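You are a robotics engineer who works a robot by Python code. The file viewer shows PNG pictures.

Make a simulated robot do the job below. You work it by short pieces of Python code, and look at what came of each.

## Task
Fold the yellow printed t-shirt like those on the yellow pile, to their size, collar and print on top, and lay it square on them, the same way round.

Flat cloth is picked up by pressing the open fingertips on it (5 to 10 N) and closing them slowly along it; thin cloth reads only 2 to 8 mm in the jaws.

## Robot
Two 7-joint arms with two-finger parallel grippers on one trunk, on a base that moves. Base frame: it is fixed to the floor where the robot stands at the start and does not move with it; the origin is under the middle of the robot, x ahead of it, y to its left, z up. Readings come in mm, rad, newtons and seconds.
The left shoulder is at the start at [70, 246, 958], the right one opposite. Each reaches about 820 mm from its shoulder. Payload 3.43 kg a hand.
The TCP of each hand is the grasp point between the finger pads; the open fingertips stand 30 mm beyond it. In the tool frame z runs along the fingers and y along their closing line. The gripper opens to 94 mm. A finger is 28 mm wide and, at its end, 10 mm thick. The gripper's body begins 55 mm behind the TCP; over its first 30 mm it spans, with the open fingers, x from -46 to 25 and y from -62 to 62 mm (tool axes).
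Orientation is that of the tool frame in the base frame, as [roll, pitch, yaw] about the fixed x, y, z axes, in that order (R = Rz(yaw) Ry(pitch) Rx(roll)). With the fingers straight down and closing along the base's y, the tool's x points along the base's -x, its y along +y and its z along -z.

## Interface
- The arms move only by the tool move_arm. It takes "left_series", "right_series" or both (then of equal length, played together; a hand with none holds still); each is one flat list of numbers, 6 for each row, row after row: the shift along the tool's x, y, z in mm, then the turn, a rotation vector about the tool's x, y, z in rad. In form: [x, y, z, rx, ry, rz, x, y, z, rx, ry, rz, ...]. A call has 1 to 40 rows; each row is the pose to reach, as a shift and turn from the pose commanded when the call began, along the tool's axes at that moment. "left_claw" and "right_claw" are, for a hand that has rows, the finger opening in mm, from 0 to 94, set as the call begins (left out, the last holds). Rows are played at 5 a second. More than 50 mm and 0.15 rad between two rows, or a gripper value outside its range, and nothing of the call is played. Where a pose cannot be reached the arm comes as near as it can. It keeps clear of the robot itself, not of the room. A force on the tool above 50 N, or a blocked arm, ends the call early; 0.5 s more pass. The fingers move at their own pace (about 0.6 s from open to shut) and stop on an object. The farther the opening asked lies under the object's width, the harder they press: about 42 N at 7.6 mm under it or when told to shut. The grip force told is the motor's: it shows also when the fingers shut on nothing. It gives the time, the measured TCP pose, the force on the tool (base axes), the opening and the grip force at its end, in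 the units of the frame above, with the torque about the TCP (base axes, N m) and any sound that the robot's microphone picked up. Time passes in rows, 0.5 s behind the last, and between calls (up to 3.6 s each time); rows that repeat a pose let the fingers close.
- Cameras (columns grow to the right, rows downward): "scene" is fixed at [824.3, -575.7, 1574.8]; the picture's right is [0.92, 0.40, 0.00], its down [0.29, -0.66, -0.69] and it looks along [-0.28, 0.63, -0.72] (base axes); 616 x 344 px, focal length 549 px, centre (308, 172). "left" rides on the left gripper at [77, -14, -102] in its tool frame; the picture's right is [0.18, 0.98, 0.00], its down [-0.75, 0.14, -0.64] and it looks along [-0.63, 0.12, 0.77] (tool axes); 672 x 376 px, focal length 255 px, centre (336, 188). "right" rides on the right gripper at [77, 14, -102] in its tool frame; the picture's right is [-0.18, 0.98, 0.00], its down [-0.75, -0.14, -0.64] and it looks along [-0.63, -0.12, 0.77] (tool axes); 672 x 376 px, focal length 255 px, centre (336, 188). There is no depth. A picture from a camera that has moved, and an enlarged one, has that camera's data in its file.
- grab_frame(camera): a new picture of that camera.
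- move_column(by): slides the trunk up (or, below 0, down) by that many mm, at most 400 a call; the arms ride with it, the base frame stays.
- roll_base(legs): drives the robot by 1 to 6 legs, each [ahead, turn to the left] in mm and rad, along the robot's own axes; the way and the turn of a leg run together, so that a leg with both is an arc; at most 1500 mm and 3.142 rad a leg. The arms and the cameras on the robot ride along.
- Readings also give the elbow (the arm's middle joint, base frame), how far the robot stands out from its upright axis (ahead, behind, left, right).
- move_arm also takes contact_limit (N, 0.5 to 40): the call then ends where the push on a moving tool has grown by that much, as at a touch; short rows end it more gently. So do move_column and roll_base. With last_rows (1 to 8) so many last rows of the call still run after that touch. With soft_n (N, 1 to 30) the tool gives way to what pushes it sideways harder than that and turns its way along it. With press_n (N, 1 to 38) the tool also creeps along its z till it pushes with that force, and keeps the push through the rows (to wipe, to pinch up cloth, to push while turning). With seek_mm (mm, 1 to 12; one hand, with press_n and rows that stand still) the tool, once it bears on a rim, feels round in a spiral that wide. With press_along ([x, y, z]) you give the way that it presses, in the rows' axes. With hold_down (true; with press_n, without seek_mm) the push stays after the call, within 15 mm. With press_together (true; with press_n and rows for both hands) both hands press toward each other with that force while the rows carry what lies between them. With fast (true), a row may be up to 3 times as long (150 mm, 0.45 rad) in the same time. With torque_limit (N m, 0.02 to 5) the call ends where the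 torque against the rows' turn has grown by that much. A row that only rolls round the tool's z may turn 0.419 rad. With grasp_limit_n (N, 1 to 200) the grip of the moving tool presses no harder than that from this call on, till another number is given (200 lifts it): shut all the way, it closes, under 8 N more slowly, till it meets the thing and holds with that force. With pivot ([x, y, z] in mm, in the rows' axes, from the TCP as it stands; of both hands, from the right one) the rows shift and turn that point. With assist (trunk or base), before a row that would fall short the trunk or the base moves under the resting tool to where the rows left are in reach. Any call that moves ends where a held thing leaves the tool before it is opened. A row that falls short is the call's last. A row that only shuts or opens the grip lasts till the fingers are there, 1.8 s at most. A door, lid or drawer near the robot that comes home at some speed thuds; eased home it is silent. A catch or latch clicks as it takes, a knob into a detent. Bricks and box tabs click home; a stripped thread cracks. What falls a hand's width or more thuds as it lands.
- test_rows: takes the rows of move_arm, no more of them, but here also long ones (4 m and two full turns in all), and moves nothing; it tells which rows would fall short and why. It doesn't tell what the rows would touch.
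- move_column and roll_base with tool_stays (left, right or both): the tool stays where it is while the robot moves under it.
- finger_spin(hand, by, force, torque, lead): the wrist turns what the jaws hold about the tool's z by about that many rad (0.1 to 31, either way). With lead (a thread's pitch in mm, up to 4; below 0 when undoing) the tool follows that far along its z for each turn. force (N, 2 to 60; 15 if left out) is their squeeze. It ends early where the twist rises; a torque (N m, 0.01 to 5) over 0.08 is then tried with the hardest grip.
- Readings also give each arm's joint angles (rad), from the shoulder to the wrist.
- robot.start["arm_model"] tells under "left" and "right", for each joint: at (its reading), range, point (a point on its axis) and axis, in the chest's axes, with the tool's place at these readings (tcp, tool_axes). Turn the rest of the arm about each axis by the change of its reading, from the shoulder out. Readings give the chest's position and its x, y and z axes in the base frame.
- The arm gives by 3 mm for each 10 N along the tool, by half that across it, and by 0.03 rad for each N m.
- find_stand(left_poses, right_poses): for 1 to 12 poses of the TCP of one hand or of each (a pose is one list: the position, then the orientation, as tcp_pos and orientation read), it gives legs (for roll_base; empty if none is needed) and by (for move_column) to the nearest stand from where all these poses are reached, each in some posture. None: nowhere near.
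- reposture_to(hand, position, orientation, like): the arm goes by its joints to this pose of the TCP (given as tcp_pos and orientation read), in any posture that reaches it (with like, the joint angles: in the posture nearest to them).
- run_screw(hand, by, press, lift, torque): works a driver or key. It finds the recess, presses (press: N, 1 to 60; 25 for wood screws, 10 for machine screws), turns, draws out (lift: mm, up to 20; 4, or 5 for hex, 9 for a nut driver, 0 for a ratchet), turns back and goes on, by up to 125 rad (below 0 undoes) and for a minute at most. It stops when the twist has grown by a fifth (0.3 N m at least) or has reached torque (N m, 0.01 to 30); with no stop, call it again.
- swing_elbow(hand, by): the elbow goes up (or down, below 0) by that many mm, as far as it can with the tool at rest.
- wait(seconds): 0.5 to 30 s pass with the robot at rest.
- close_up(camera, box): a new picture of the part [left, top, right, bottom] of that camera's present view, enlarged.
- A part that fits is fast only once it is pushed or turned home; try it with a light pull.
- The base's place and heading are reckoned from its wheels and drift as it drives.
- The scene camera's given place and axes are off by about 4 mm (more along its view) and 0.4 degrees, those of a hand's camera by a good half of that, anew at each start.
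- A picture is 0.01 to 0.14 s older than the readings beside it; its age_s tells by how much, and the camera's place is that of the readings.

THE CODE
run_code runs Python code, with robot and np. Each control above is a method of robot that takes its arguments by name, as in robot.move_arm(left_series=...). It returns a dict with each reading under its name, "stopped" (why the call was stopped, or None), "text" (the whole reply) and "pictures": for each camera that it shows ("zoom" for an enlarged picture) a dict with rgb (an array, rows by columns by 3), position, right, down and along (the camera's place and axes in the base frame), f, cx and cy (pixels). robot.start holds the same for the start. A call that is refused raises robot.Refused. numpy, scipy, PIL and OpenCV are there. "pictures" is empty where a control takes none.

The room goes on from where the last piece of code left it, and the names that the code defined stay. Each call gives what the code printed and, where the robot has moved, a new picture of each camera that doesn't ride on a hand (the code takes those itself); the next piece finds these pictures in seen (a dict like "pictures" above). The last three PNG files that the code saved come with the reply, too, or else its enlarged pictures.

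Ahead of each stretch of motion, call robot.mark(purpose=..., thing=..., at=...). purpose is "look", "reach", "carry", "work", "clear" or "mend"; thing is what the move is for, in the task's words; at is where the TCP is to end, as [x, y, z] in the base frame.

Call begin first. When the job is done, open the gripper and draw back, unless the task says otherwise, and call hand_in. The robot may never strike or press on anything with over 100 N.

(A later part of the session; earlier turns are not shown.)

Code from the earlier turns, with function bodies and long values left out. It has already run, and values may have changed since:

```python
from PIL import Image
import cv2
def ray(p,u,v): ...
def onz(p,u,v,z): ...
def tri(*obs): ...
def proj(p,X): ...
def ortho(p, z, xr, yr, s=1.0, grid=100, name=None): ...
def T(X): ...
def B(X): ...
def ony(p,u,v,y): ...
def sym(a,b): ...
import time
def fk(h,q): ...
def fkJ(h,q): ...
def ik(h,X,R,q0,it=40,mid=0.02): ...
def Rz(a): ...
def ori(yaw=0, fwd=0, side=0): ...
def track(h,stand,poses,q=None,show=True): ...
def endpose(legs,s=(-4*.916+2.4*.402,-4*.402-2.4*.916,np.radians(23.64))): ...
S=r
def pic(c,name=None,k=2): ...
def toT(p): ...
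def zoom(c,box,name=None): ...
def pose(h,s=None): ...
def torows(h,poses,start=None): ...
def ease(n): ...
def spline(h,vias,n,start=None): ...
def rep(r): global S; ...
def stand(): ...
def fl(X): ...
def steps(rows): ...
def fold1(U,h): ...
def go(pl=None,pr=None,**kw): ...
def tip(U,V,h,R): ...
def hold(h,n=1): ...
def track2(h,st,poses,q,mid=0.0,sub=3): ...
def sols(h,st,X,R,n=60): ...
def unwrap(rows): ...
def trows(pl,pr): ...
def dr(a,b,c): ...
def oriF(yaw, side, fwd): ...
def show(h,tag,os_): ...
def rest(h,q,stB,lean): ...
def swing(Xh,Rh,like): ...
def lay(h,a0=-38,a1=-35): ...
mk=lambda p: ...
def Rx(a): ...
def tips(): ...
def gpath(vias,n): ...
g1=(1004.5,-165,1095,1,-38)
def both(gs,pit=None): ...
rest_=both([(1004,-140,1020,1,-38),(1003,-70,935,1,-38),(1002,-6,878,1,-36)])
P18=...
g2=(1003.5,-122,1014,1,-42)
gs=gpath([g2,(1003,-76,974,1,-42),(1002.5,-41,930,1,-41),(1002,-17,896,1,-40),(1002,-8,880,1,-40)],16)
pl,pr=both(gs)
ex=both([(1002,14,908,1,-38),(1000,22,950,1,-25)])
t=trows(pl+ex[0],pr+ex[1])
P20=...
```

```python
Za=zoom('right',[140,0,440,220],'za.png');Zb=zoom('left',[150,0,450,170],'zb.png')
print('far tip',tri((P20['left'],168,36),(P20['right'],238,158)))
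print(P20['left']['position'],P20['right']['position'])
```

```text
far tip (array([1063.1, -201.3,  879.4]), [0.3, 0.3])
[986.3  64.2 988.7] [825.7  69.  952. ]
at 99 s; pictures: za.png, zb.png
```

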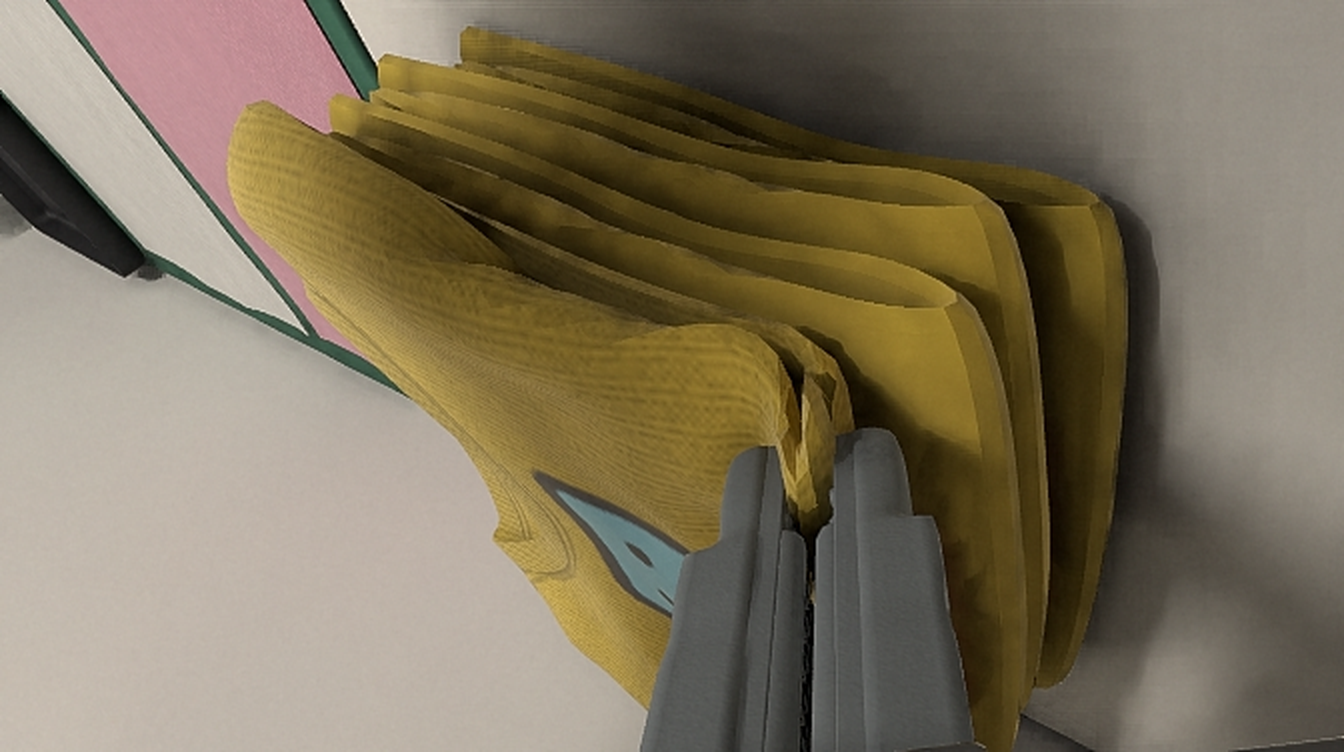

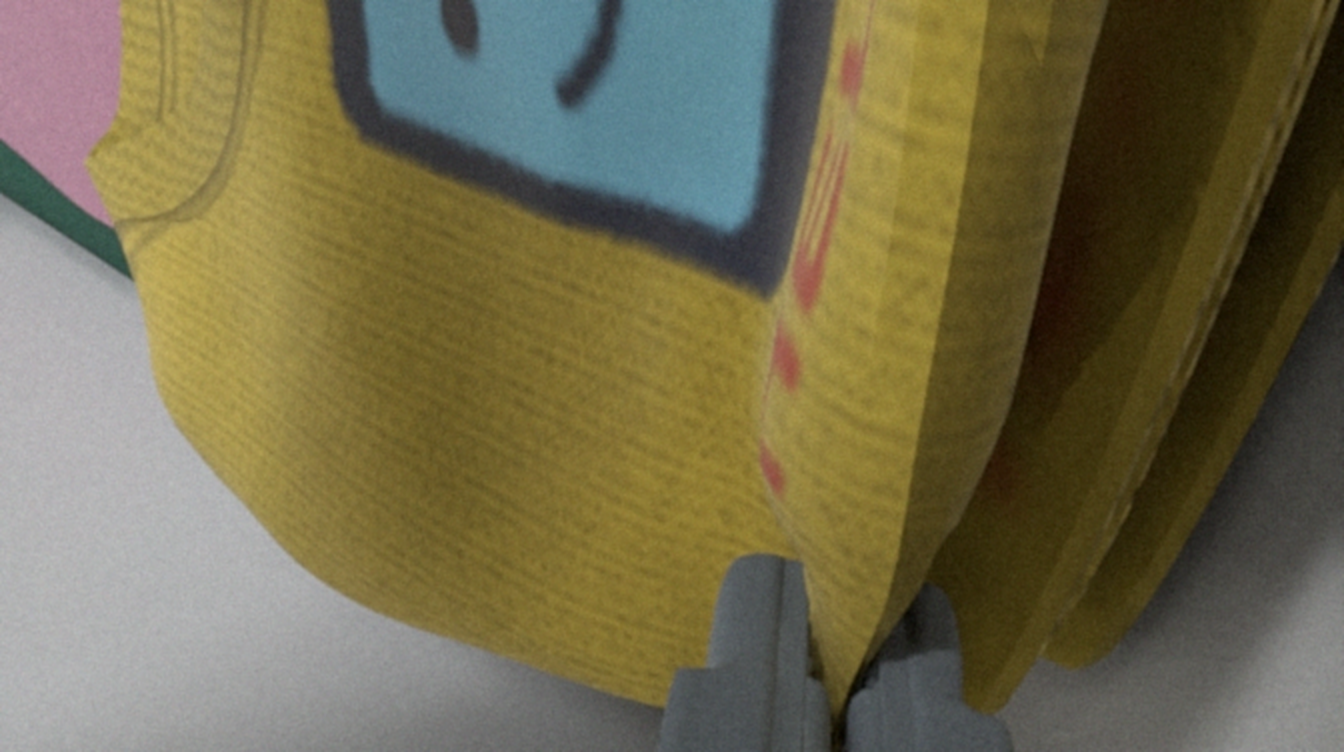

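```python
gs=np.vstack([[(1002,-8,880,1,-40)]*2,gpath([(1002,-8,880,1,-40),(1002,14,900,1,-40),(1000,32,925,1,-34),(995,40,955,1,-24)],8)])
pl,pr=both(gs)
t=trows(pl,pr);print(t)
if t.startswith('every'):
    robot.mark(purpose='clear',thing='folded yellow t-shirt on the pile',at=fl(pr[-1][0]))
    go(pl,pr,left_claw=30,right_claw=30)
    P21={c:toT(pic(c,c+'.png')) for c in ['left','right']}
```

```text
every row is in reach
t 101.9 stopped None {"left joints allow a turn about the tool's z of": [4.887, -2.793], "right joints allow a turn about the tool's z of": [1.396, -5.585]}
left [1059.7   52.9  982.1] z-axis [0.02, -0.4, -0.91] yaw 1.4 F [-1.4 -1.   0.9] w 29.4 g 0.1 elbow [ 891.6  422.  1143. ] [1.632, 0.658, 1.571, 1.597, -0.949, -1.445, 1.566]
right [921.1  51.5 982. ] z-axis [0.28, -0.39, -0.88] yaw 0.6 F [-1.   0.8 -0.2] w 30.1 g 0.0 elbow [ 760.7 -163.  1285. ] [2.194, -0.068, 1.15, 1.728, -0.813, -1.724, 1.873]
chest [ 498.9   97.2 1127.5] hd -12.1
at 102 s; pictures: scene, left.png, right.png
```

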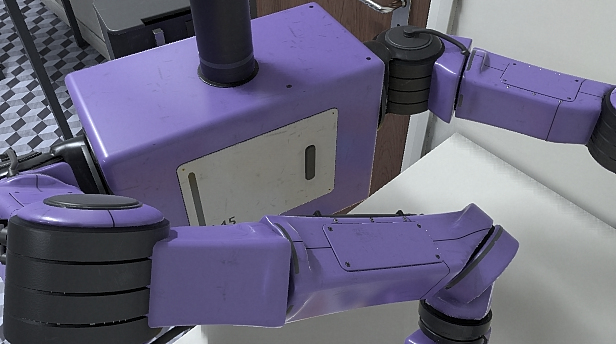

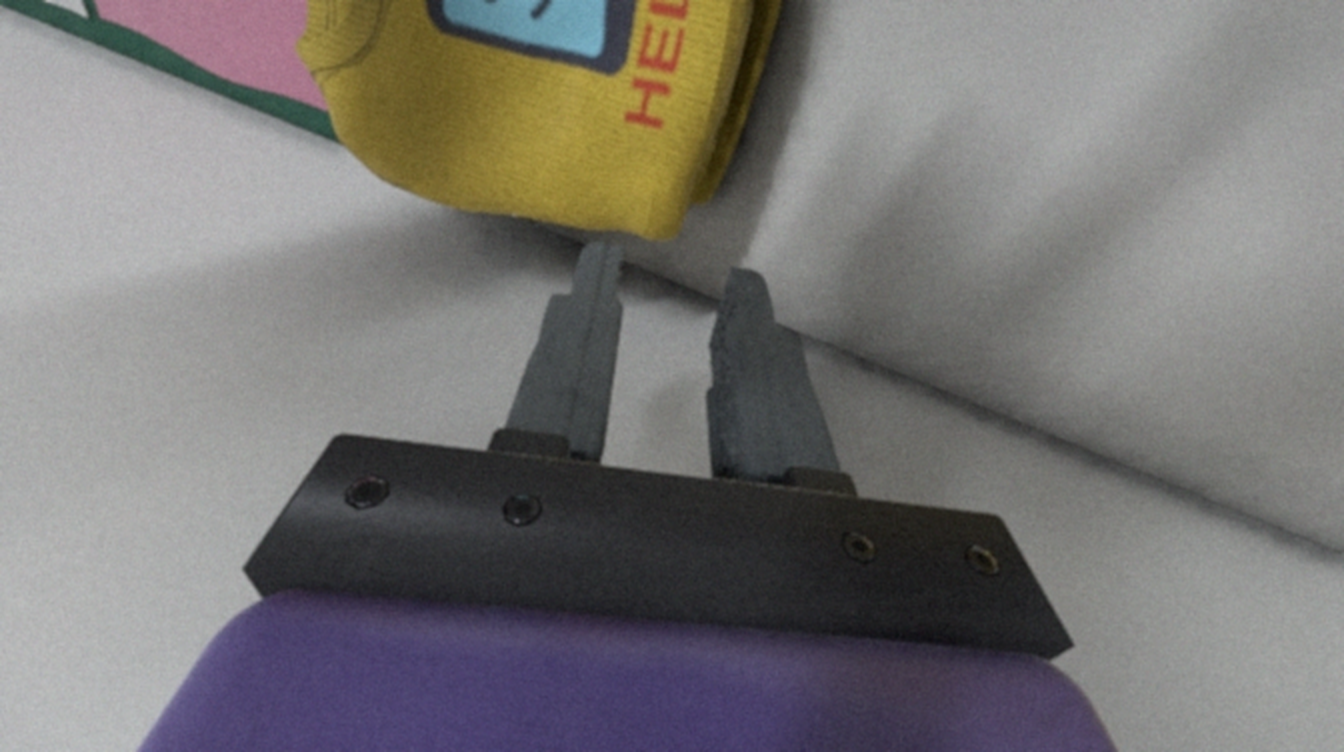

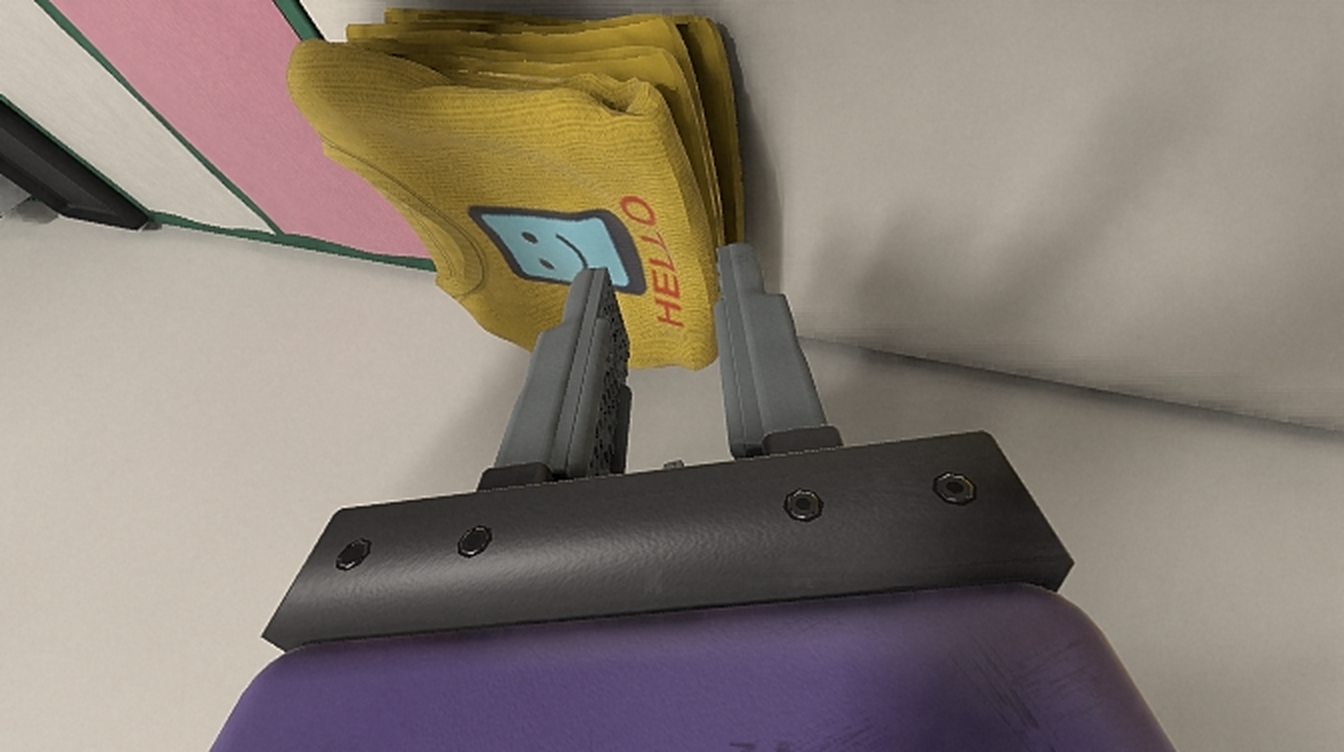

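```python
pl=spline('left',[((1010,90,1070),ori(-15,0,-8)),((965,125,1130),ori(-55,5))],11)
pr=spline('right',[((895,10,1070),ori(0,12,-10)),((870,-100,1170),ori(0,10))],11)
print(steps(torows('left',pl)),steps(torows('right',pr)))
t=trows(pl,pr);print(t)
os_=track2('left',stand(),pl,S['left_joint angles'],sub=1);mx=max(o[2][1] for o in os_);print(mx)
if t.startswith('every') and mx<530:
    robot.mark(purpose='clear',thing='folded yellow t-shirt on the pile',at=fl(pr[-1][0]))
    go(pl,pr,left_claw=94,right_claw=94,grasp_limit_n=200)
    P22={c:toT(pic(c,c+'.png')) for c in ['left','right']}
    def boxfor(p,m=12):
        uv=proj(p,[[u,v,z] for u in(890,1120) for v in(-235,40) for z in(800,900)])
        return [int(max(0,uv[:,0].min())),int(max(0,uv[:,1].min())),int(min(672,uv[:,0].max())),int(min(376,uv[:,1].max()))]
    ZF={c:zoom(c,boxfor(P22[c]),'z'+c+'.png') for c in('left','right')}
    Image.fromarray(np.hstack([ortho(ZF[c],880,(860,1140),(-260,60),2,50) for c in ('left','right')])).save('o1.png')
```

```text
(29.0, 0.119) (27.7, 0.063)
every row is in reach
446.191858507703
t 104.7 stopped None {"left joints allow a turn about the tool's z of": [4.712, -2.793], "right joints allow a turn about the tool's z of": [1.92, -5.411]}
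left [ 964.6  124.  1130.1] z-axis [0.05, -0.07, -1.0] yaw -55.3 F [ 0.1 -0.6  0.9] w 93.6 g 0.0 elbow [ 865.9  445.6 1221. ] [1.965, 0.728, 1.669, 1.827, -0.449, -2.192, 1.173]
right [ 870.8 -100.4 1170.5] z-axis [0.17, -0.0, -0.99] yaw 0.4 F [-0.5  0.7  0.2] w 93.9 g 0.1 elbow [ 631.7 -359.4 1304. ] [2.449, 0.735, 1.321, 1.955, -0.37, -1.92, 1.573]
chest [ 499.    97.  1128.2] hd -12.1
at 105 s; pictures: scene, zleft.png, zright.png, o1.png
```

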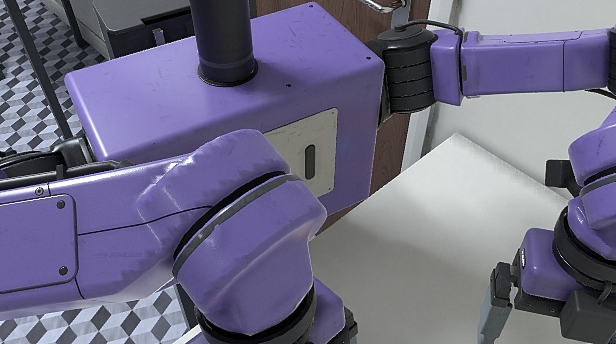

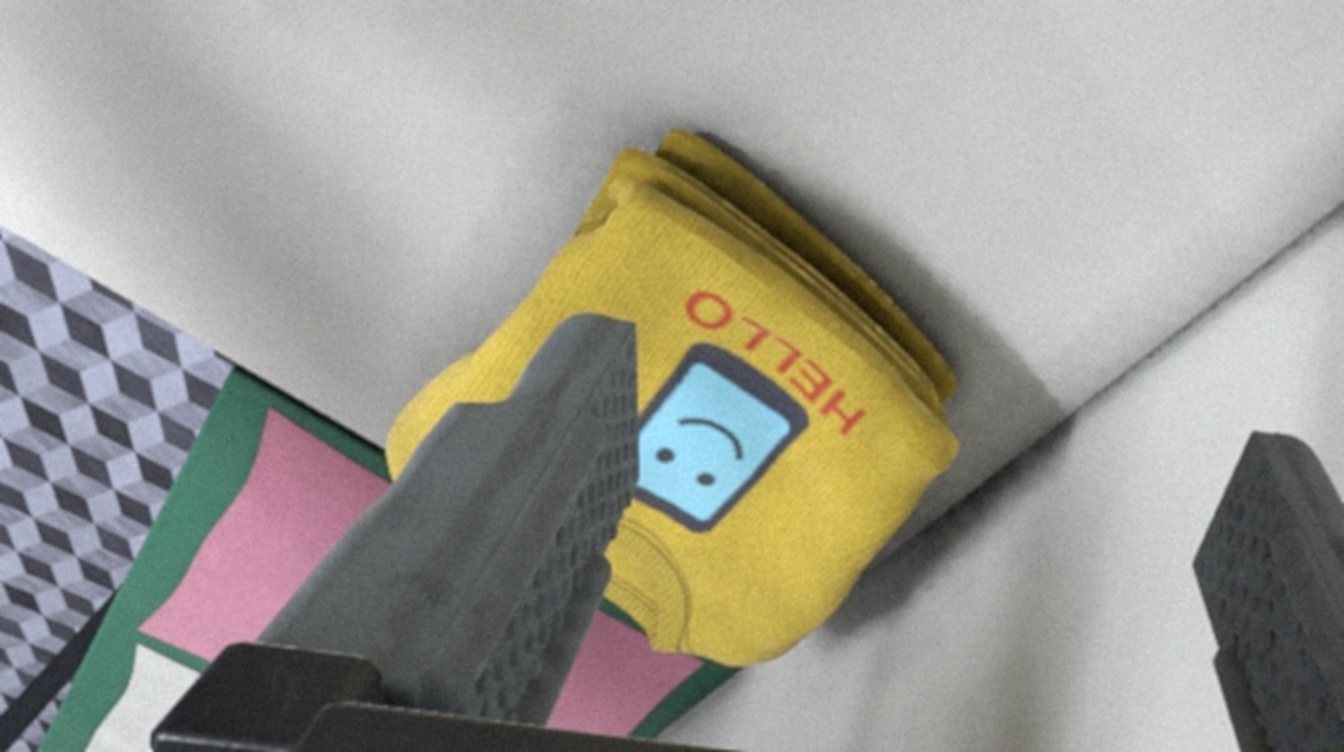

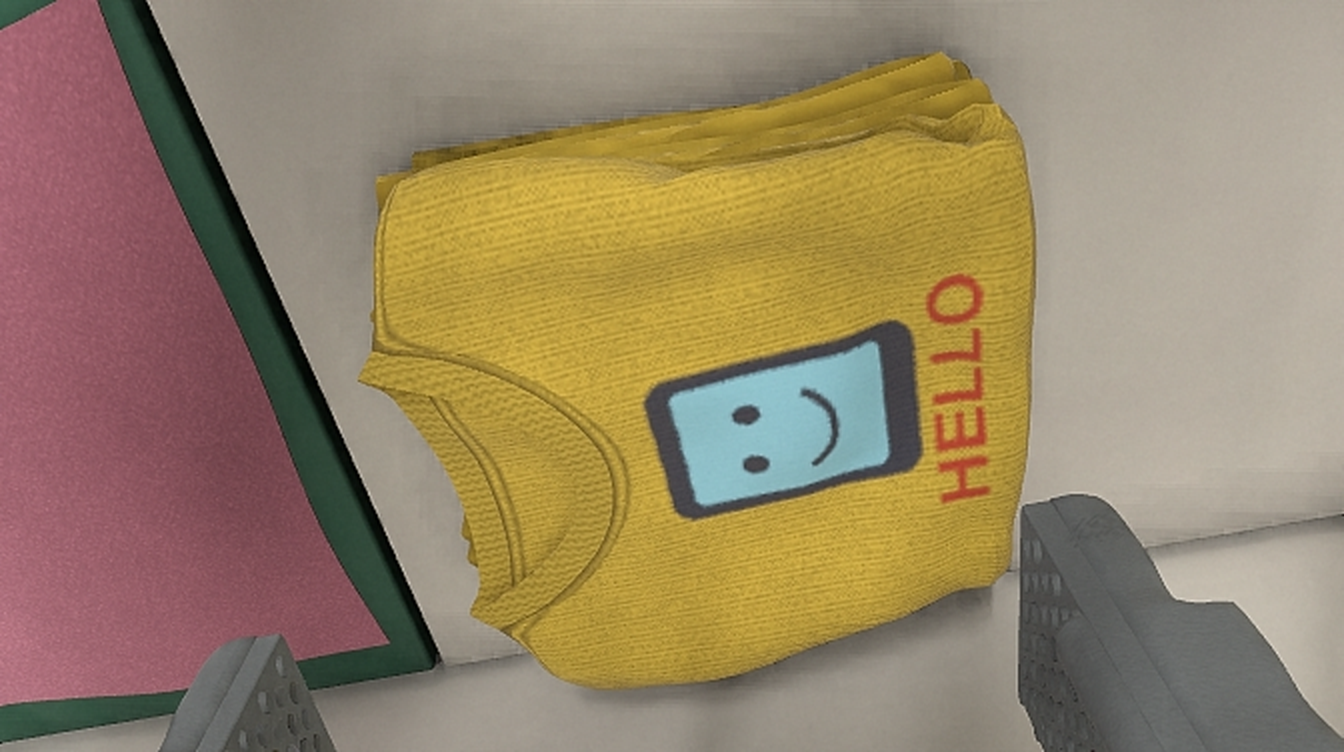

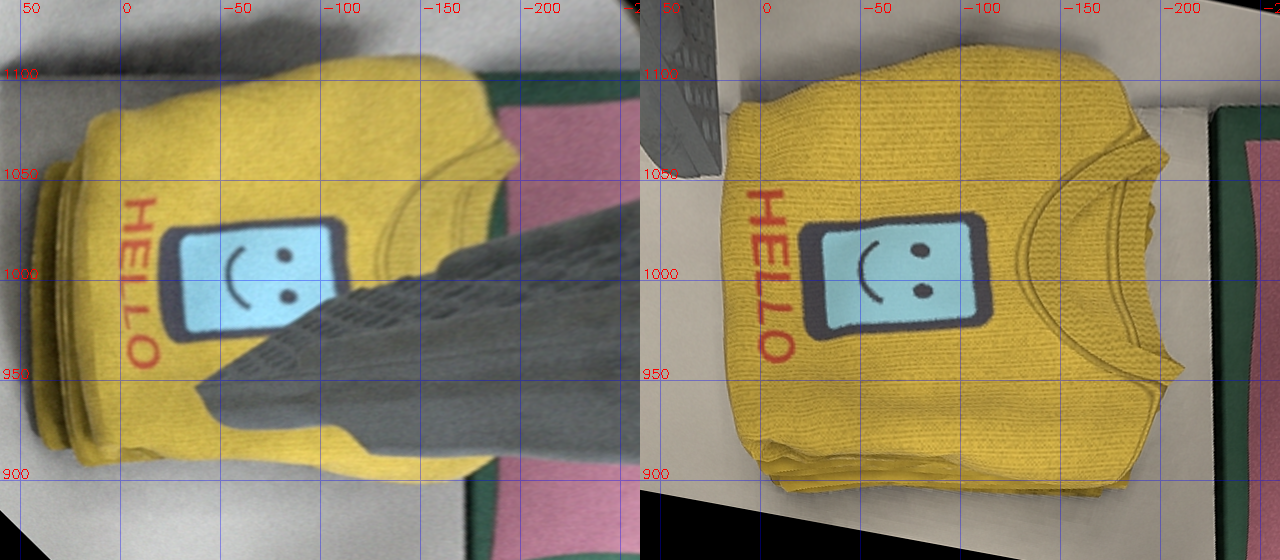

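```python
def ymask(p):
    hsv=cv2.cvtColor(p['rgb'],cv2.COLOR_RGB2HSV)
    h,s,v=[hsv[...,i].astype(int) for i in range(3)]
    yel=((h>15)&(h<34)&(s>120)).astype(np.uint8)
    n,lab,stt,_=cv2.connectedComponentsWithStats(yel);m=(lab==1+np.argmax(stt[1:,4])).astype(np.uint8)
    m=cv2.morphologyEx(m,cv2.MORPH_CLOSE,np.ones((3,3)))
    cs,_=cv2.findContours(m,cv2.RETR_EXTERNAL,cv2.CHAIN_APPROX_NONE);cv2.drawContours(m,cs,-1,1,-1)
    return m
def handmask(p,X,R,w):
    m=np.zeros(p['rgb'].shape[:2],np.uint8)
    boxes=[((-17,17),(w/2-4,w/2+20),(-55,34)),((-17,17),(-w/2-20,-w/2+4),(-55,34)),((-46,26),(-64,64),(-70,-50))]
    for b in boxes:
        P_=np.array([X+R@np.array([x,y,z]) for x in b[0] for y in b[1] for z in b[2]])
        cv2.fillConvexPoly(m,cv2.convexHull(proj(p,P_).astype(np.int32)),1)
    return m
def toolof(p,h):
    ax={'left':np.array([[.18,.98,0],[-.75,.14,-.64],[-.63,.12,.77]]),'right':np.array([[-.18,.98,0],[-.75,-.14,-.64],[-.63,-.12,.77]])}[h]
    M=np.array([p['right'],p['down'],p['along']]).T@ax;u,_,vt=np.linalg.svd(M);R=u@vt
    return p['position']-R@np.array([77,-14 if h=='left' else 14,-102]),R
views=[(ZF['left'],'left',94),(ZF['right'],'right',94),(P21['left'],'left',30),(P21['right'],'right',30),(P20['left'],'left',7),(P20['right'],'right',7)]
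Us=np.arange(880,1140,1.5);Vs=np.arange(-235,45,3.);Zs_=np.arange(800,935,1.5)
G=np.stack(np.meshgrid(Us,Vs,Zs_,indexing='ij'),-1);occ=np.ones(G.shape[:3],bool)
for k,(p,h,w) in enumerate(views):
    m=ymask(p)|handmask(p,*toolof(p,h),w)
    uv=proj(p,G);u=uv[...,0].astype(int);v=uv[...,1].astype(int)
    ins=(u>=0)&(u<m.shape[1])&(v>=0)&(v<m.shape[0])
    if k>=4: ins&=G[...,1]<-70
    o=np.ones_like(occ);o[ins]=m[v[ins],u[ins]]>0;occ&=o
ims=[]
for V in(-175,-150,-120,-80,-20):
    j=np.argmin(abs(Vs-V));s=occ[:,j,:];band=s[:,(Zs_>858)]
    print(V,'U',Us[band.any(1)].min(),Us[band.any(1)].max(),'top near/mid/far',[Zs_[s[np.argmin(abs(Us-u))]].max() for u in(925,1003,1080)])
    ims.append(cv2.resize((s.T[::-1]*255).astype(np.uint8),None,fx=2,fy=2,interpolation=0))
Image.fromarray(np.vstack(ims)).save('o1.png')
def zz(p,u,v): return (p,u/2,v/2)
for n,a,b in [('far eye',(706,480),(756,464)),('near eye',(665,455),(746,415)),('far tip',(660,651),(471,612)),('H',(852,435),(945,497))]:
    print(n,tri(zz(ZF['left'],*a),zz(ZF['right'],*b)))
```

```text
-175 U 902.5 1121.5 top near/mid/far [np.float64(885.5), np.float64(873.5), np.float64(882.5)]
-150 U 896.5 1123.0 top near/mid/far [np.float64(888.5), np.float64(882.5), np.float64(891.5)]
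-120 U 889.0 1121.5 top near/mid/far [np.float64(897.5), np.float64(897.5), np.float64(903.5)]
Traceback (most recent call last):
  File "code58", line 32, in <module>
    print(V,'U',Us[band.any(1)].min(),Us[band.any(1)].max(),'top near/mid/far',[Zs_[s[np.argmin(abs(Us-u))]].max() for u in(925,1003,1080)])
                                                                                ~~~~~~~~~~~~~~~~~~~~~~~~~~~~~~~~^^
ValueError: zero-size array to reduction operation maximum which has no identity
at 105 s; pictures: none, as the robot has not moved
```

```python
ims=[]
for V in(-175,-150,-120,-95):
    j=np.argmin(abs(Vs-V));s=occ[:,j,:]
    im=cv2.cvtColor(cv2.resize((s.T[::-1]*200).astype(np.uint8),None,fx=3,fy=3,interpolation=0),cv2.COLOR_GRAY2RGB)
    for u in(911,1094): cv2.line(im,(int((u-880)*2),0),(int((u-880)*2),im.shape[0]),(255,0,0),1)
    for z in(850,875,900): cv2.line(im,(0,int((935-z)*2)),(im.shape[1],int((935-z)*2)),(0,120,255),1)
    cv2.putText(im,str(V),(200,20),0,.6,(255,255,0),1);ims.append(im)
Image.fromarray(np.vstack([np.hstack(ims[:2]),np.hstack(ims[2:])])).save('o1.png')
def zz(p,u,v): return (p,u/2,v/2)
for n,a,b in [('far eye',(706,480),(756,464)),('near eye',(665,455),(746,415)),('far tip',(660,651),(471,612)),('H',(852,435),(945,497)),('foldfar',(957,450),(1003,580)),('foldnear',(628,186),(998,112))]:
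    print(n,tri(zz(ZF['left'],*a),zz(ZF['right'],*b)))
print('near tip',tri((P21['right'],161.5,75),zz(ZF['right'],359,378)))
print('near shoulder',tri((P21['right'],155,20),zz(ZF['right'],398,180)))
```

```text
far eye (array([1012.1,  -79.9,  883.5]), [0.5, 0.5])
near eye (array([991.3, -81.1, 884.2]), [0.8, 0.8])
far tip (array([1066.9, -206.7,  872. ]), [0.5, 0.5])
H (array([1040. ,  -11.5,  885.6]), [0.9, 0.9])
foldfar (array([1081.2,   13.2,  884.4]), [2.1, 2.1])
foldnear (array([915.3,   4.9, 873.6]), [0.2, 0.2])
near tip (array([ 957.5, -213.5,  874.1]), [0.6, 0.6])
near shoulder (array([ 904.5, -181.3,  860.2]), [0.4, 0.4])
at 105 s; pictures: o1.png
```

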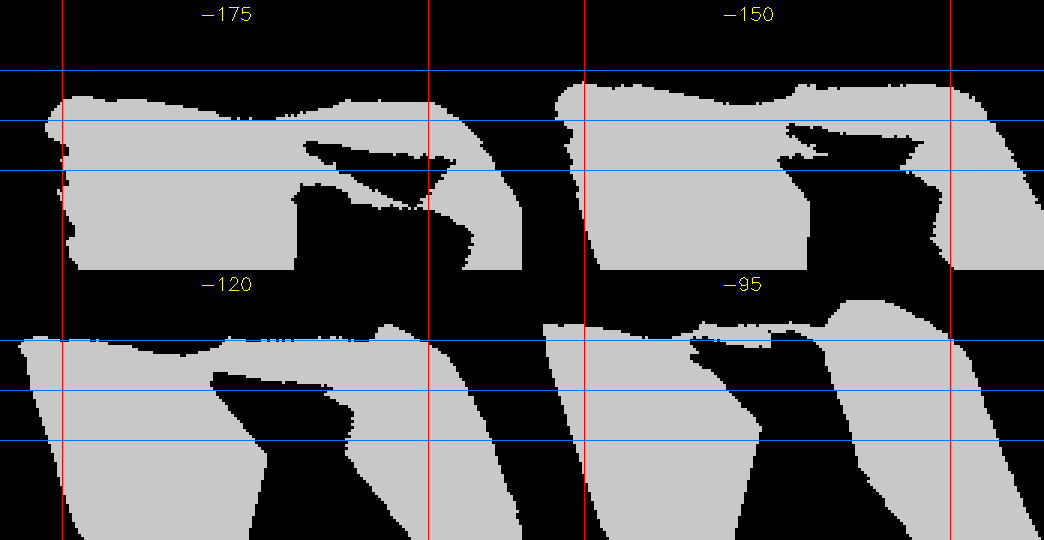

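```python
from scipy.spatial import cKDTree
def simsq(mu,delta,Lg=25.,W=208.,T_=3.4,lean=0.0):
    ds=5.;g=9810.;th=3.0
    # centre line: right sleeve (lowest), right loop, panel, left loop, left sleeve
    r=9;xr=W/2-r-1.5;tot=516;loop=np.pi*r;fl_=(tot-2*xr-2*loop)/2
    pts=[(xr-fl_,th/2),(xr,th/2)]+[(xr+r*np.sin(a),th/2+r-r*np.cos(a)) for a in np.linspace(0,np.pi,12)[1:]]
    pts+=[(-xr-r*np.sin(a),1.6*th+r+r*np.cos(a)) for a in np.linspace(0,np.pi,12)]+[(-xr+fl_,1.6*th)]
    pts=np.array(pts);s=np.r_[0,np.cumsum(np.linalg.norm(np.diff(pts,axis=0),axis=1))];n=int(s[-1]/ds)+1;ds=s[-1]/(n-1)
    x=np.stack([np.interp(np.linspace(0,s[-1],n),s,pts[:,i]) for i in(0,1)],1);v=np.zeros_like(x)
    kb=g*Lg**3/ds**4;ks=3e7;kc=2e6;dt=1.1e-4;out=[]
    St=np.zeros((n,n));Sg=np.zeros(n)
    for it in range(int(T_/dt)):
        t=it*dt;f=np.zeros_like(x);f[:,1]-=g
        e=np.diff(x,axis=0);l=np.linalg.norm(e,axis=1);u=e/l[:,None];fs=(ks*(l-ds))[:,None]*u;f[:-1]+=fs;f[1:]-=fs
        c=kb*(x[2:]-2*x[1:-1]+x[:-2]);f[2:]-=c;f[1:-1]+=2*c;f[:-2]-=c
        N=np.maximum(th/2-x[:,1],0)*kc*(abs(x[:,0])<95);f[:,1]+=np.maximum(N-300*v[:,1]*(N>0),0)
        Sg=np.clip(Sg-kc*.5*v[:,0]*dt,-mu*N,mu*N);f[:,0]+=Sg
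        if it%15==0:
            mid=(x[1:]+x[:-1])/2;D=np.linalg.norm(x[:,None]-mid[None],axis=2);I,J=np.nonzero(D<7);k=abs(I-J-.5)>2;I,J=I[k],J[k]
        a=((x[I]-x[J])*u[J]).sum(1)/l[J];ok=(a>=0)&(a<1);i,j,a=I[ok],J[ok],a[ok]
        if len(i):
            d=x[i]-x[j]-a[:,None]*e[j];dn=np.linalg.norm(d,axis=1)+1e-9;nn=d/dn[:,None];Nn=np.maximum(th-dn,0)*kc*.5
            vr=v[i]-(1-a)[:,None]*v[j]-a[:,None]*v[j+1];vt=(vr*u[j]).sum(1)
            ft=np.clip(St[i,j]-kc*.3*vt*dt,-mu*Nn,mu*Nn);St[i,j]=ft
            F=nn*np.maximum(Nn-100*(vr*nn).sum(1)*(Nn>0),0)[:,None]+ft[:,None]*u[j]
            np.add.at(f,i,F);np.add.at(f,j,-(1-a)[:,None]*F);np.add.at(f,j+1,-a[:,None]*F)
        p=W/2+3-(delta+3)*np.interp(t,[0,.6,1.6,1.8,2.6,9],[0,0,1,1,0,0])
        if t>.6 and t<2.6: f[:,0]-=np.sign(x[:,0])*np.maximum(abs(x[:,0])+1.5-p,0)*kc
        lap=np.zeros_like(v);lap[1:-1]=v[2:]-2*v[1:-1]+v[:-2]
        v+=dt*(f-12*v+300*lap);x+=dt*v
        if it in(int(.6/dt),int(1.75/dt),int(T_/dt)-1): out.append(x.copy())
    return out
t0=time.time();im=np.full((720,1000,3),255,np.uint8)
for k,(mu,de) in enumerate([(.5,25),(.9,25),(.5,38)]):
    o=simsq(mu,de);print(mu,de,[(round(np.ptp(x[:,0])+3),round(x[:,1].max())) for x in o],round(time.time()-t0))
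    for x,c in zip(o,[(0,0,255),(180,180,180),(255,0,0)]): cv2.polylines(im,[np.int32(np.c_[500+4*x[:,0],230+240*k-4*x[:,1]])],False,c,2)
Image.fromarray(im).save('o1.png')
```

```text
0.5 25 [(203, 24), (158, 52), (203, 24)] 6
0.9 25 [(203, 24), (158, 52), (203, 24)] 11
0.5 38 [(203, 24), (132, 61), (203, 24)] 17
at 105 s; pictures: o1.png
```

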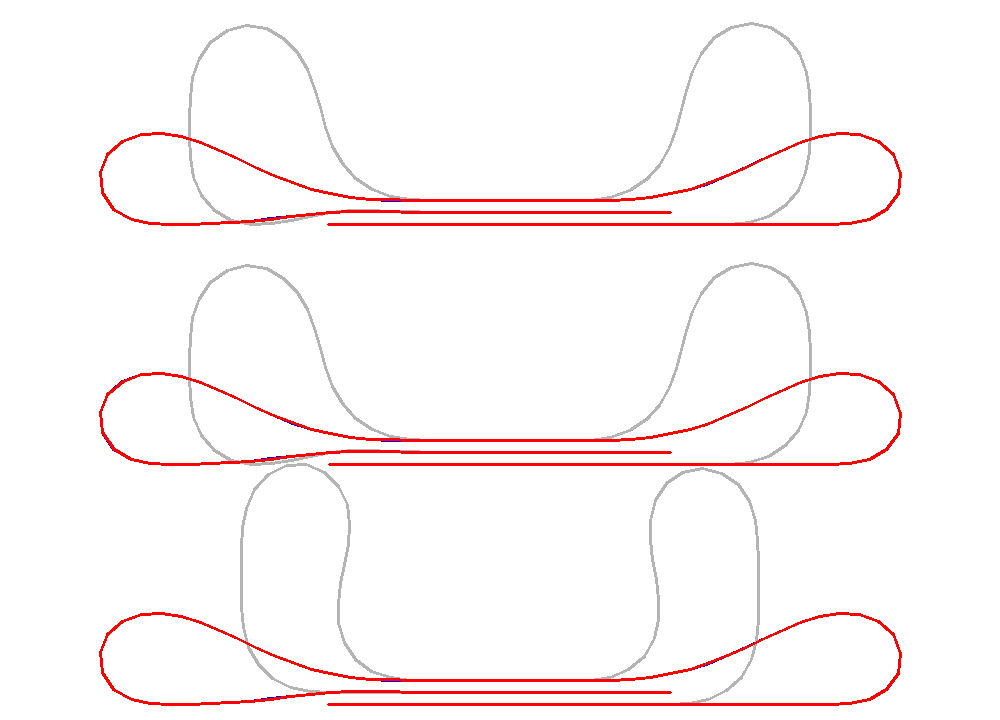

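Request:
hand_in()

```text
Handed in.
```

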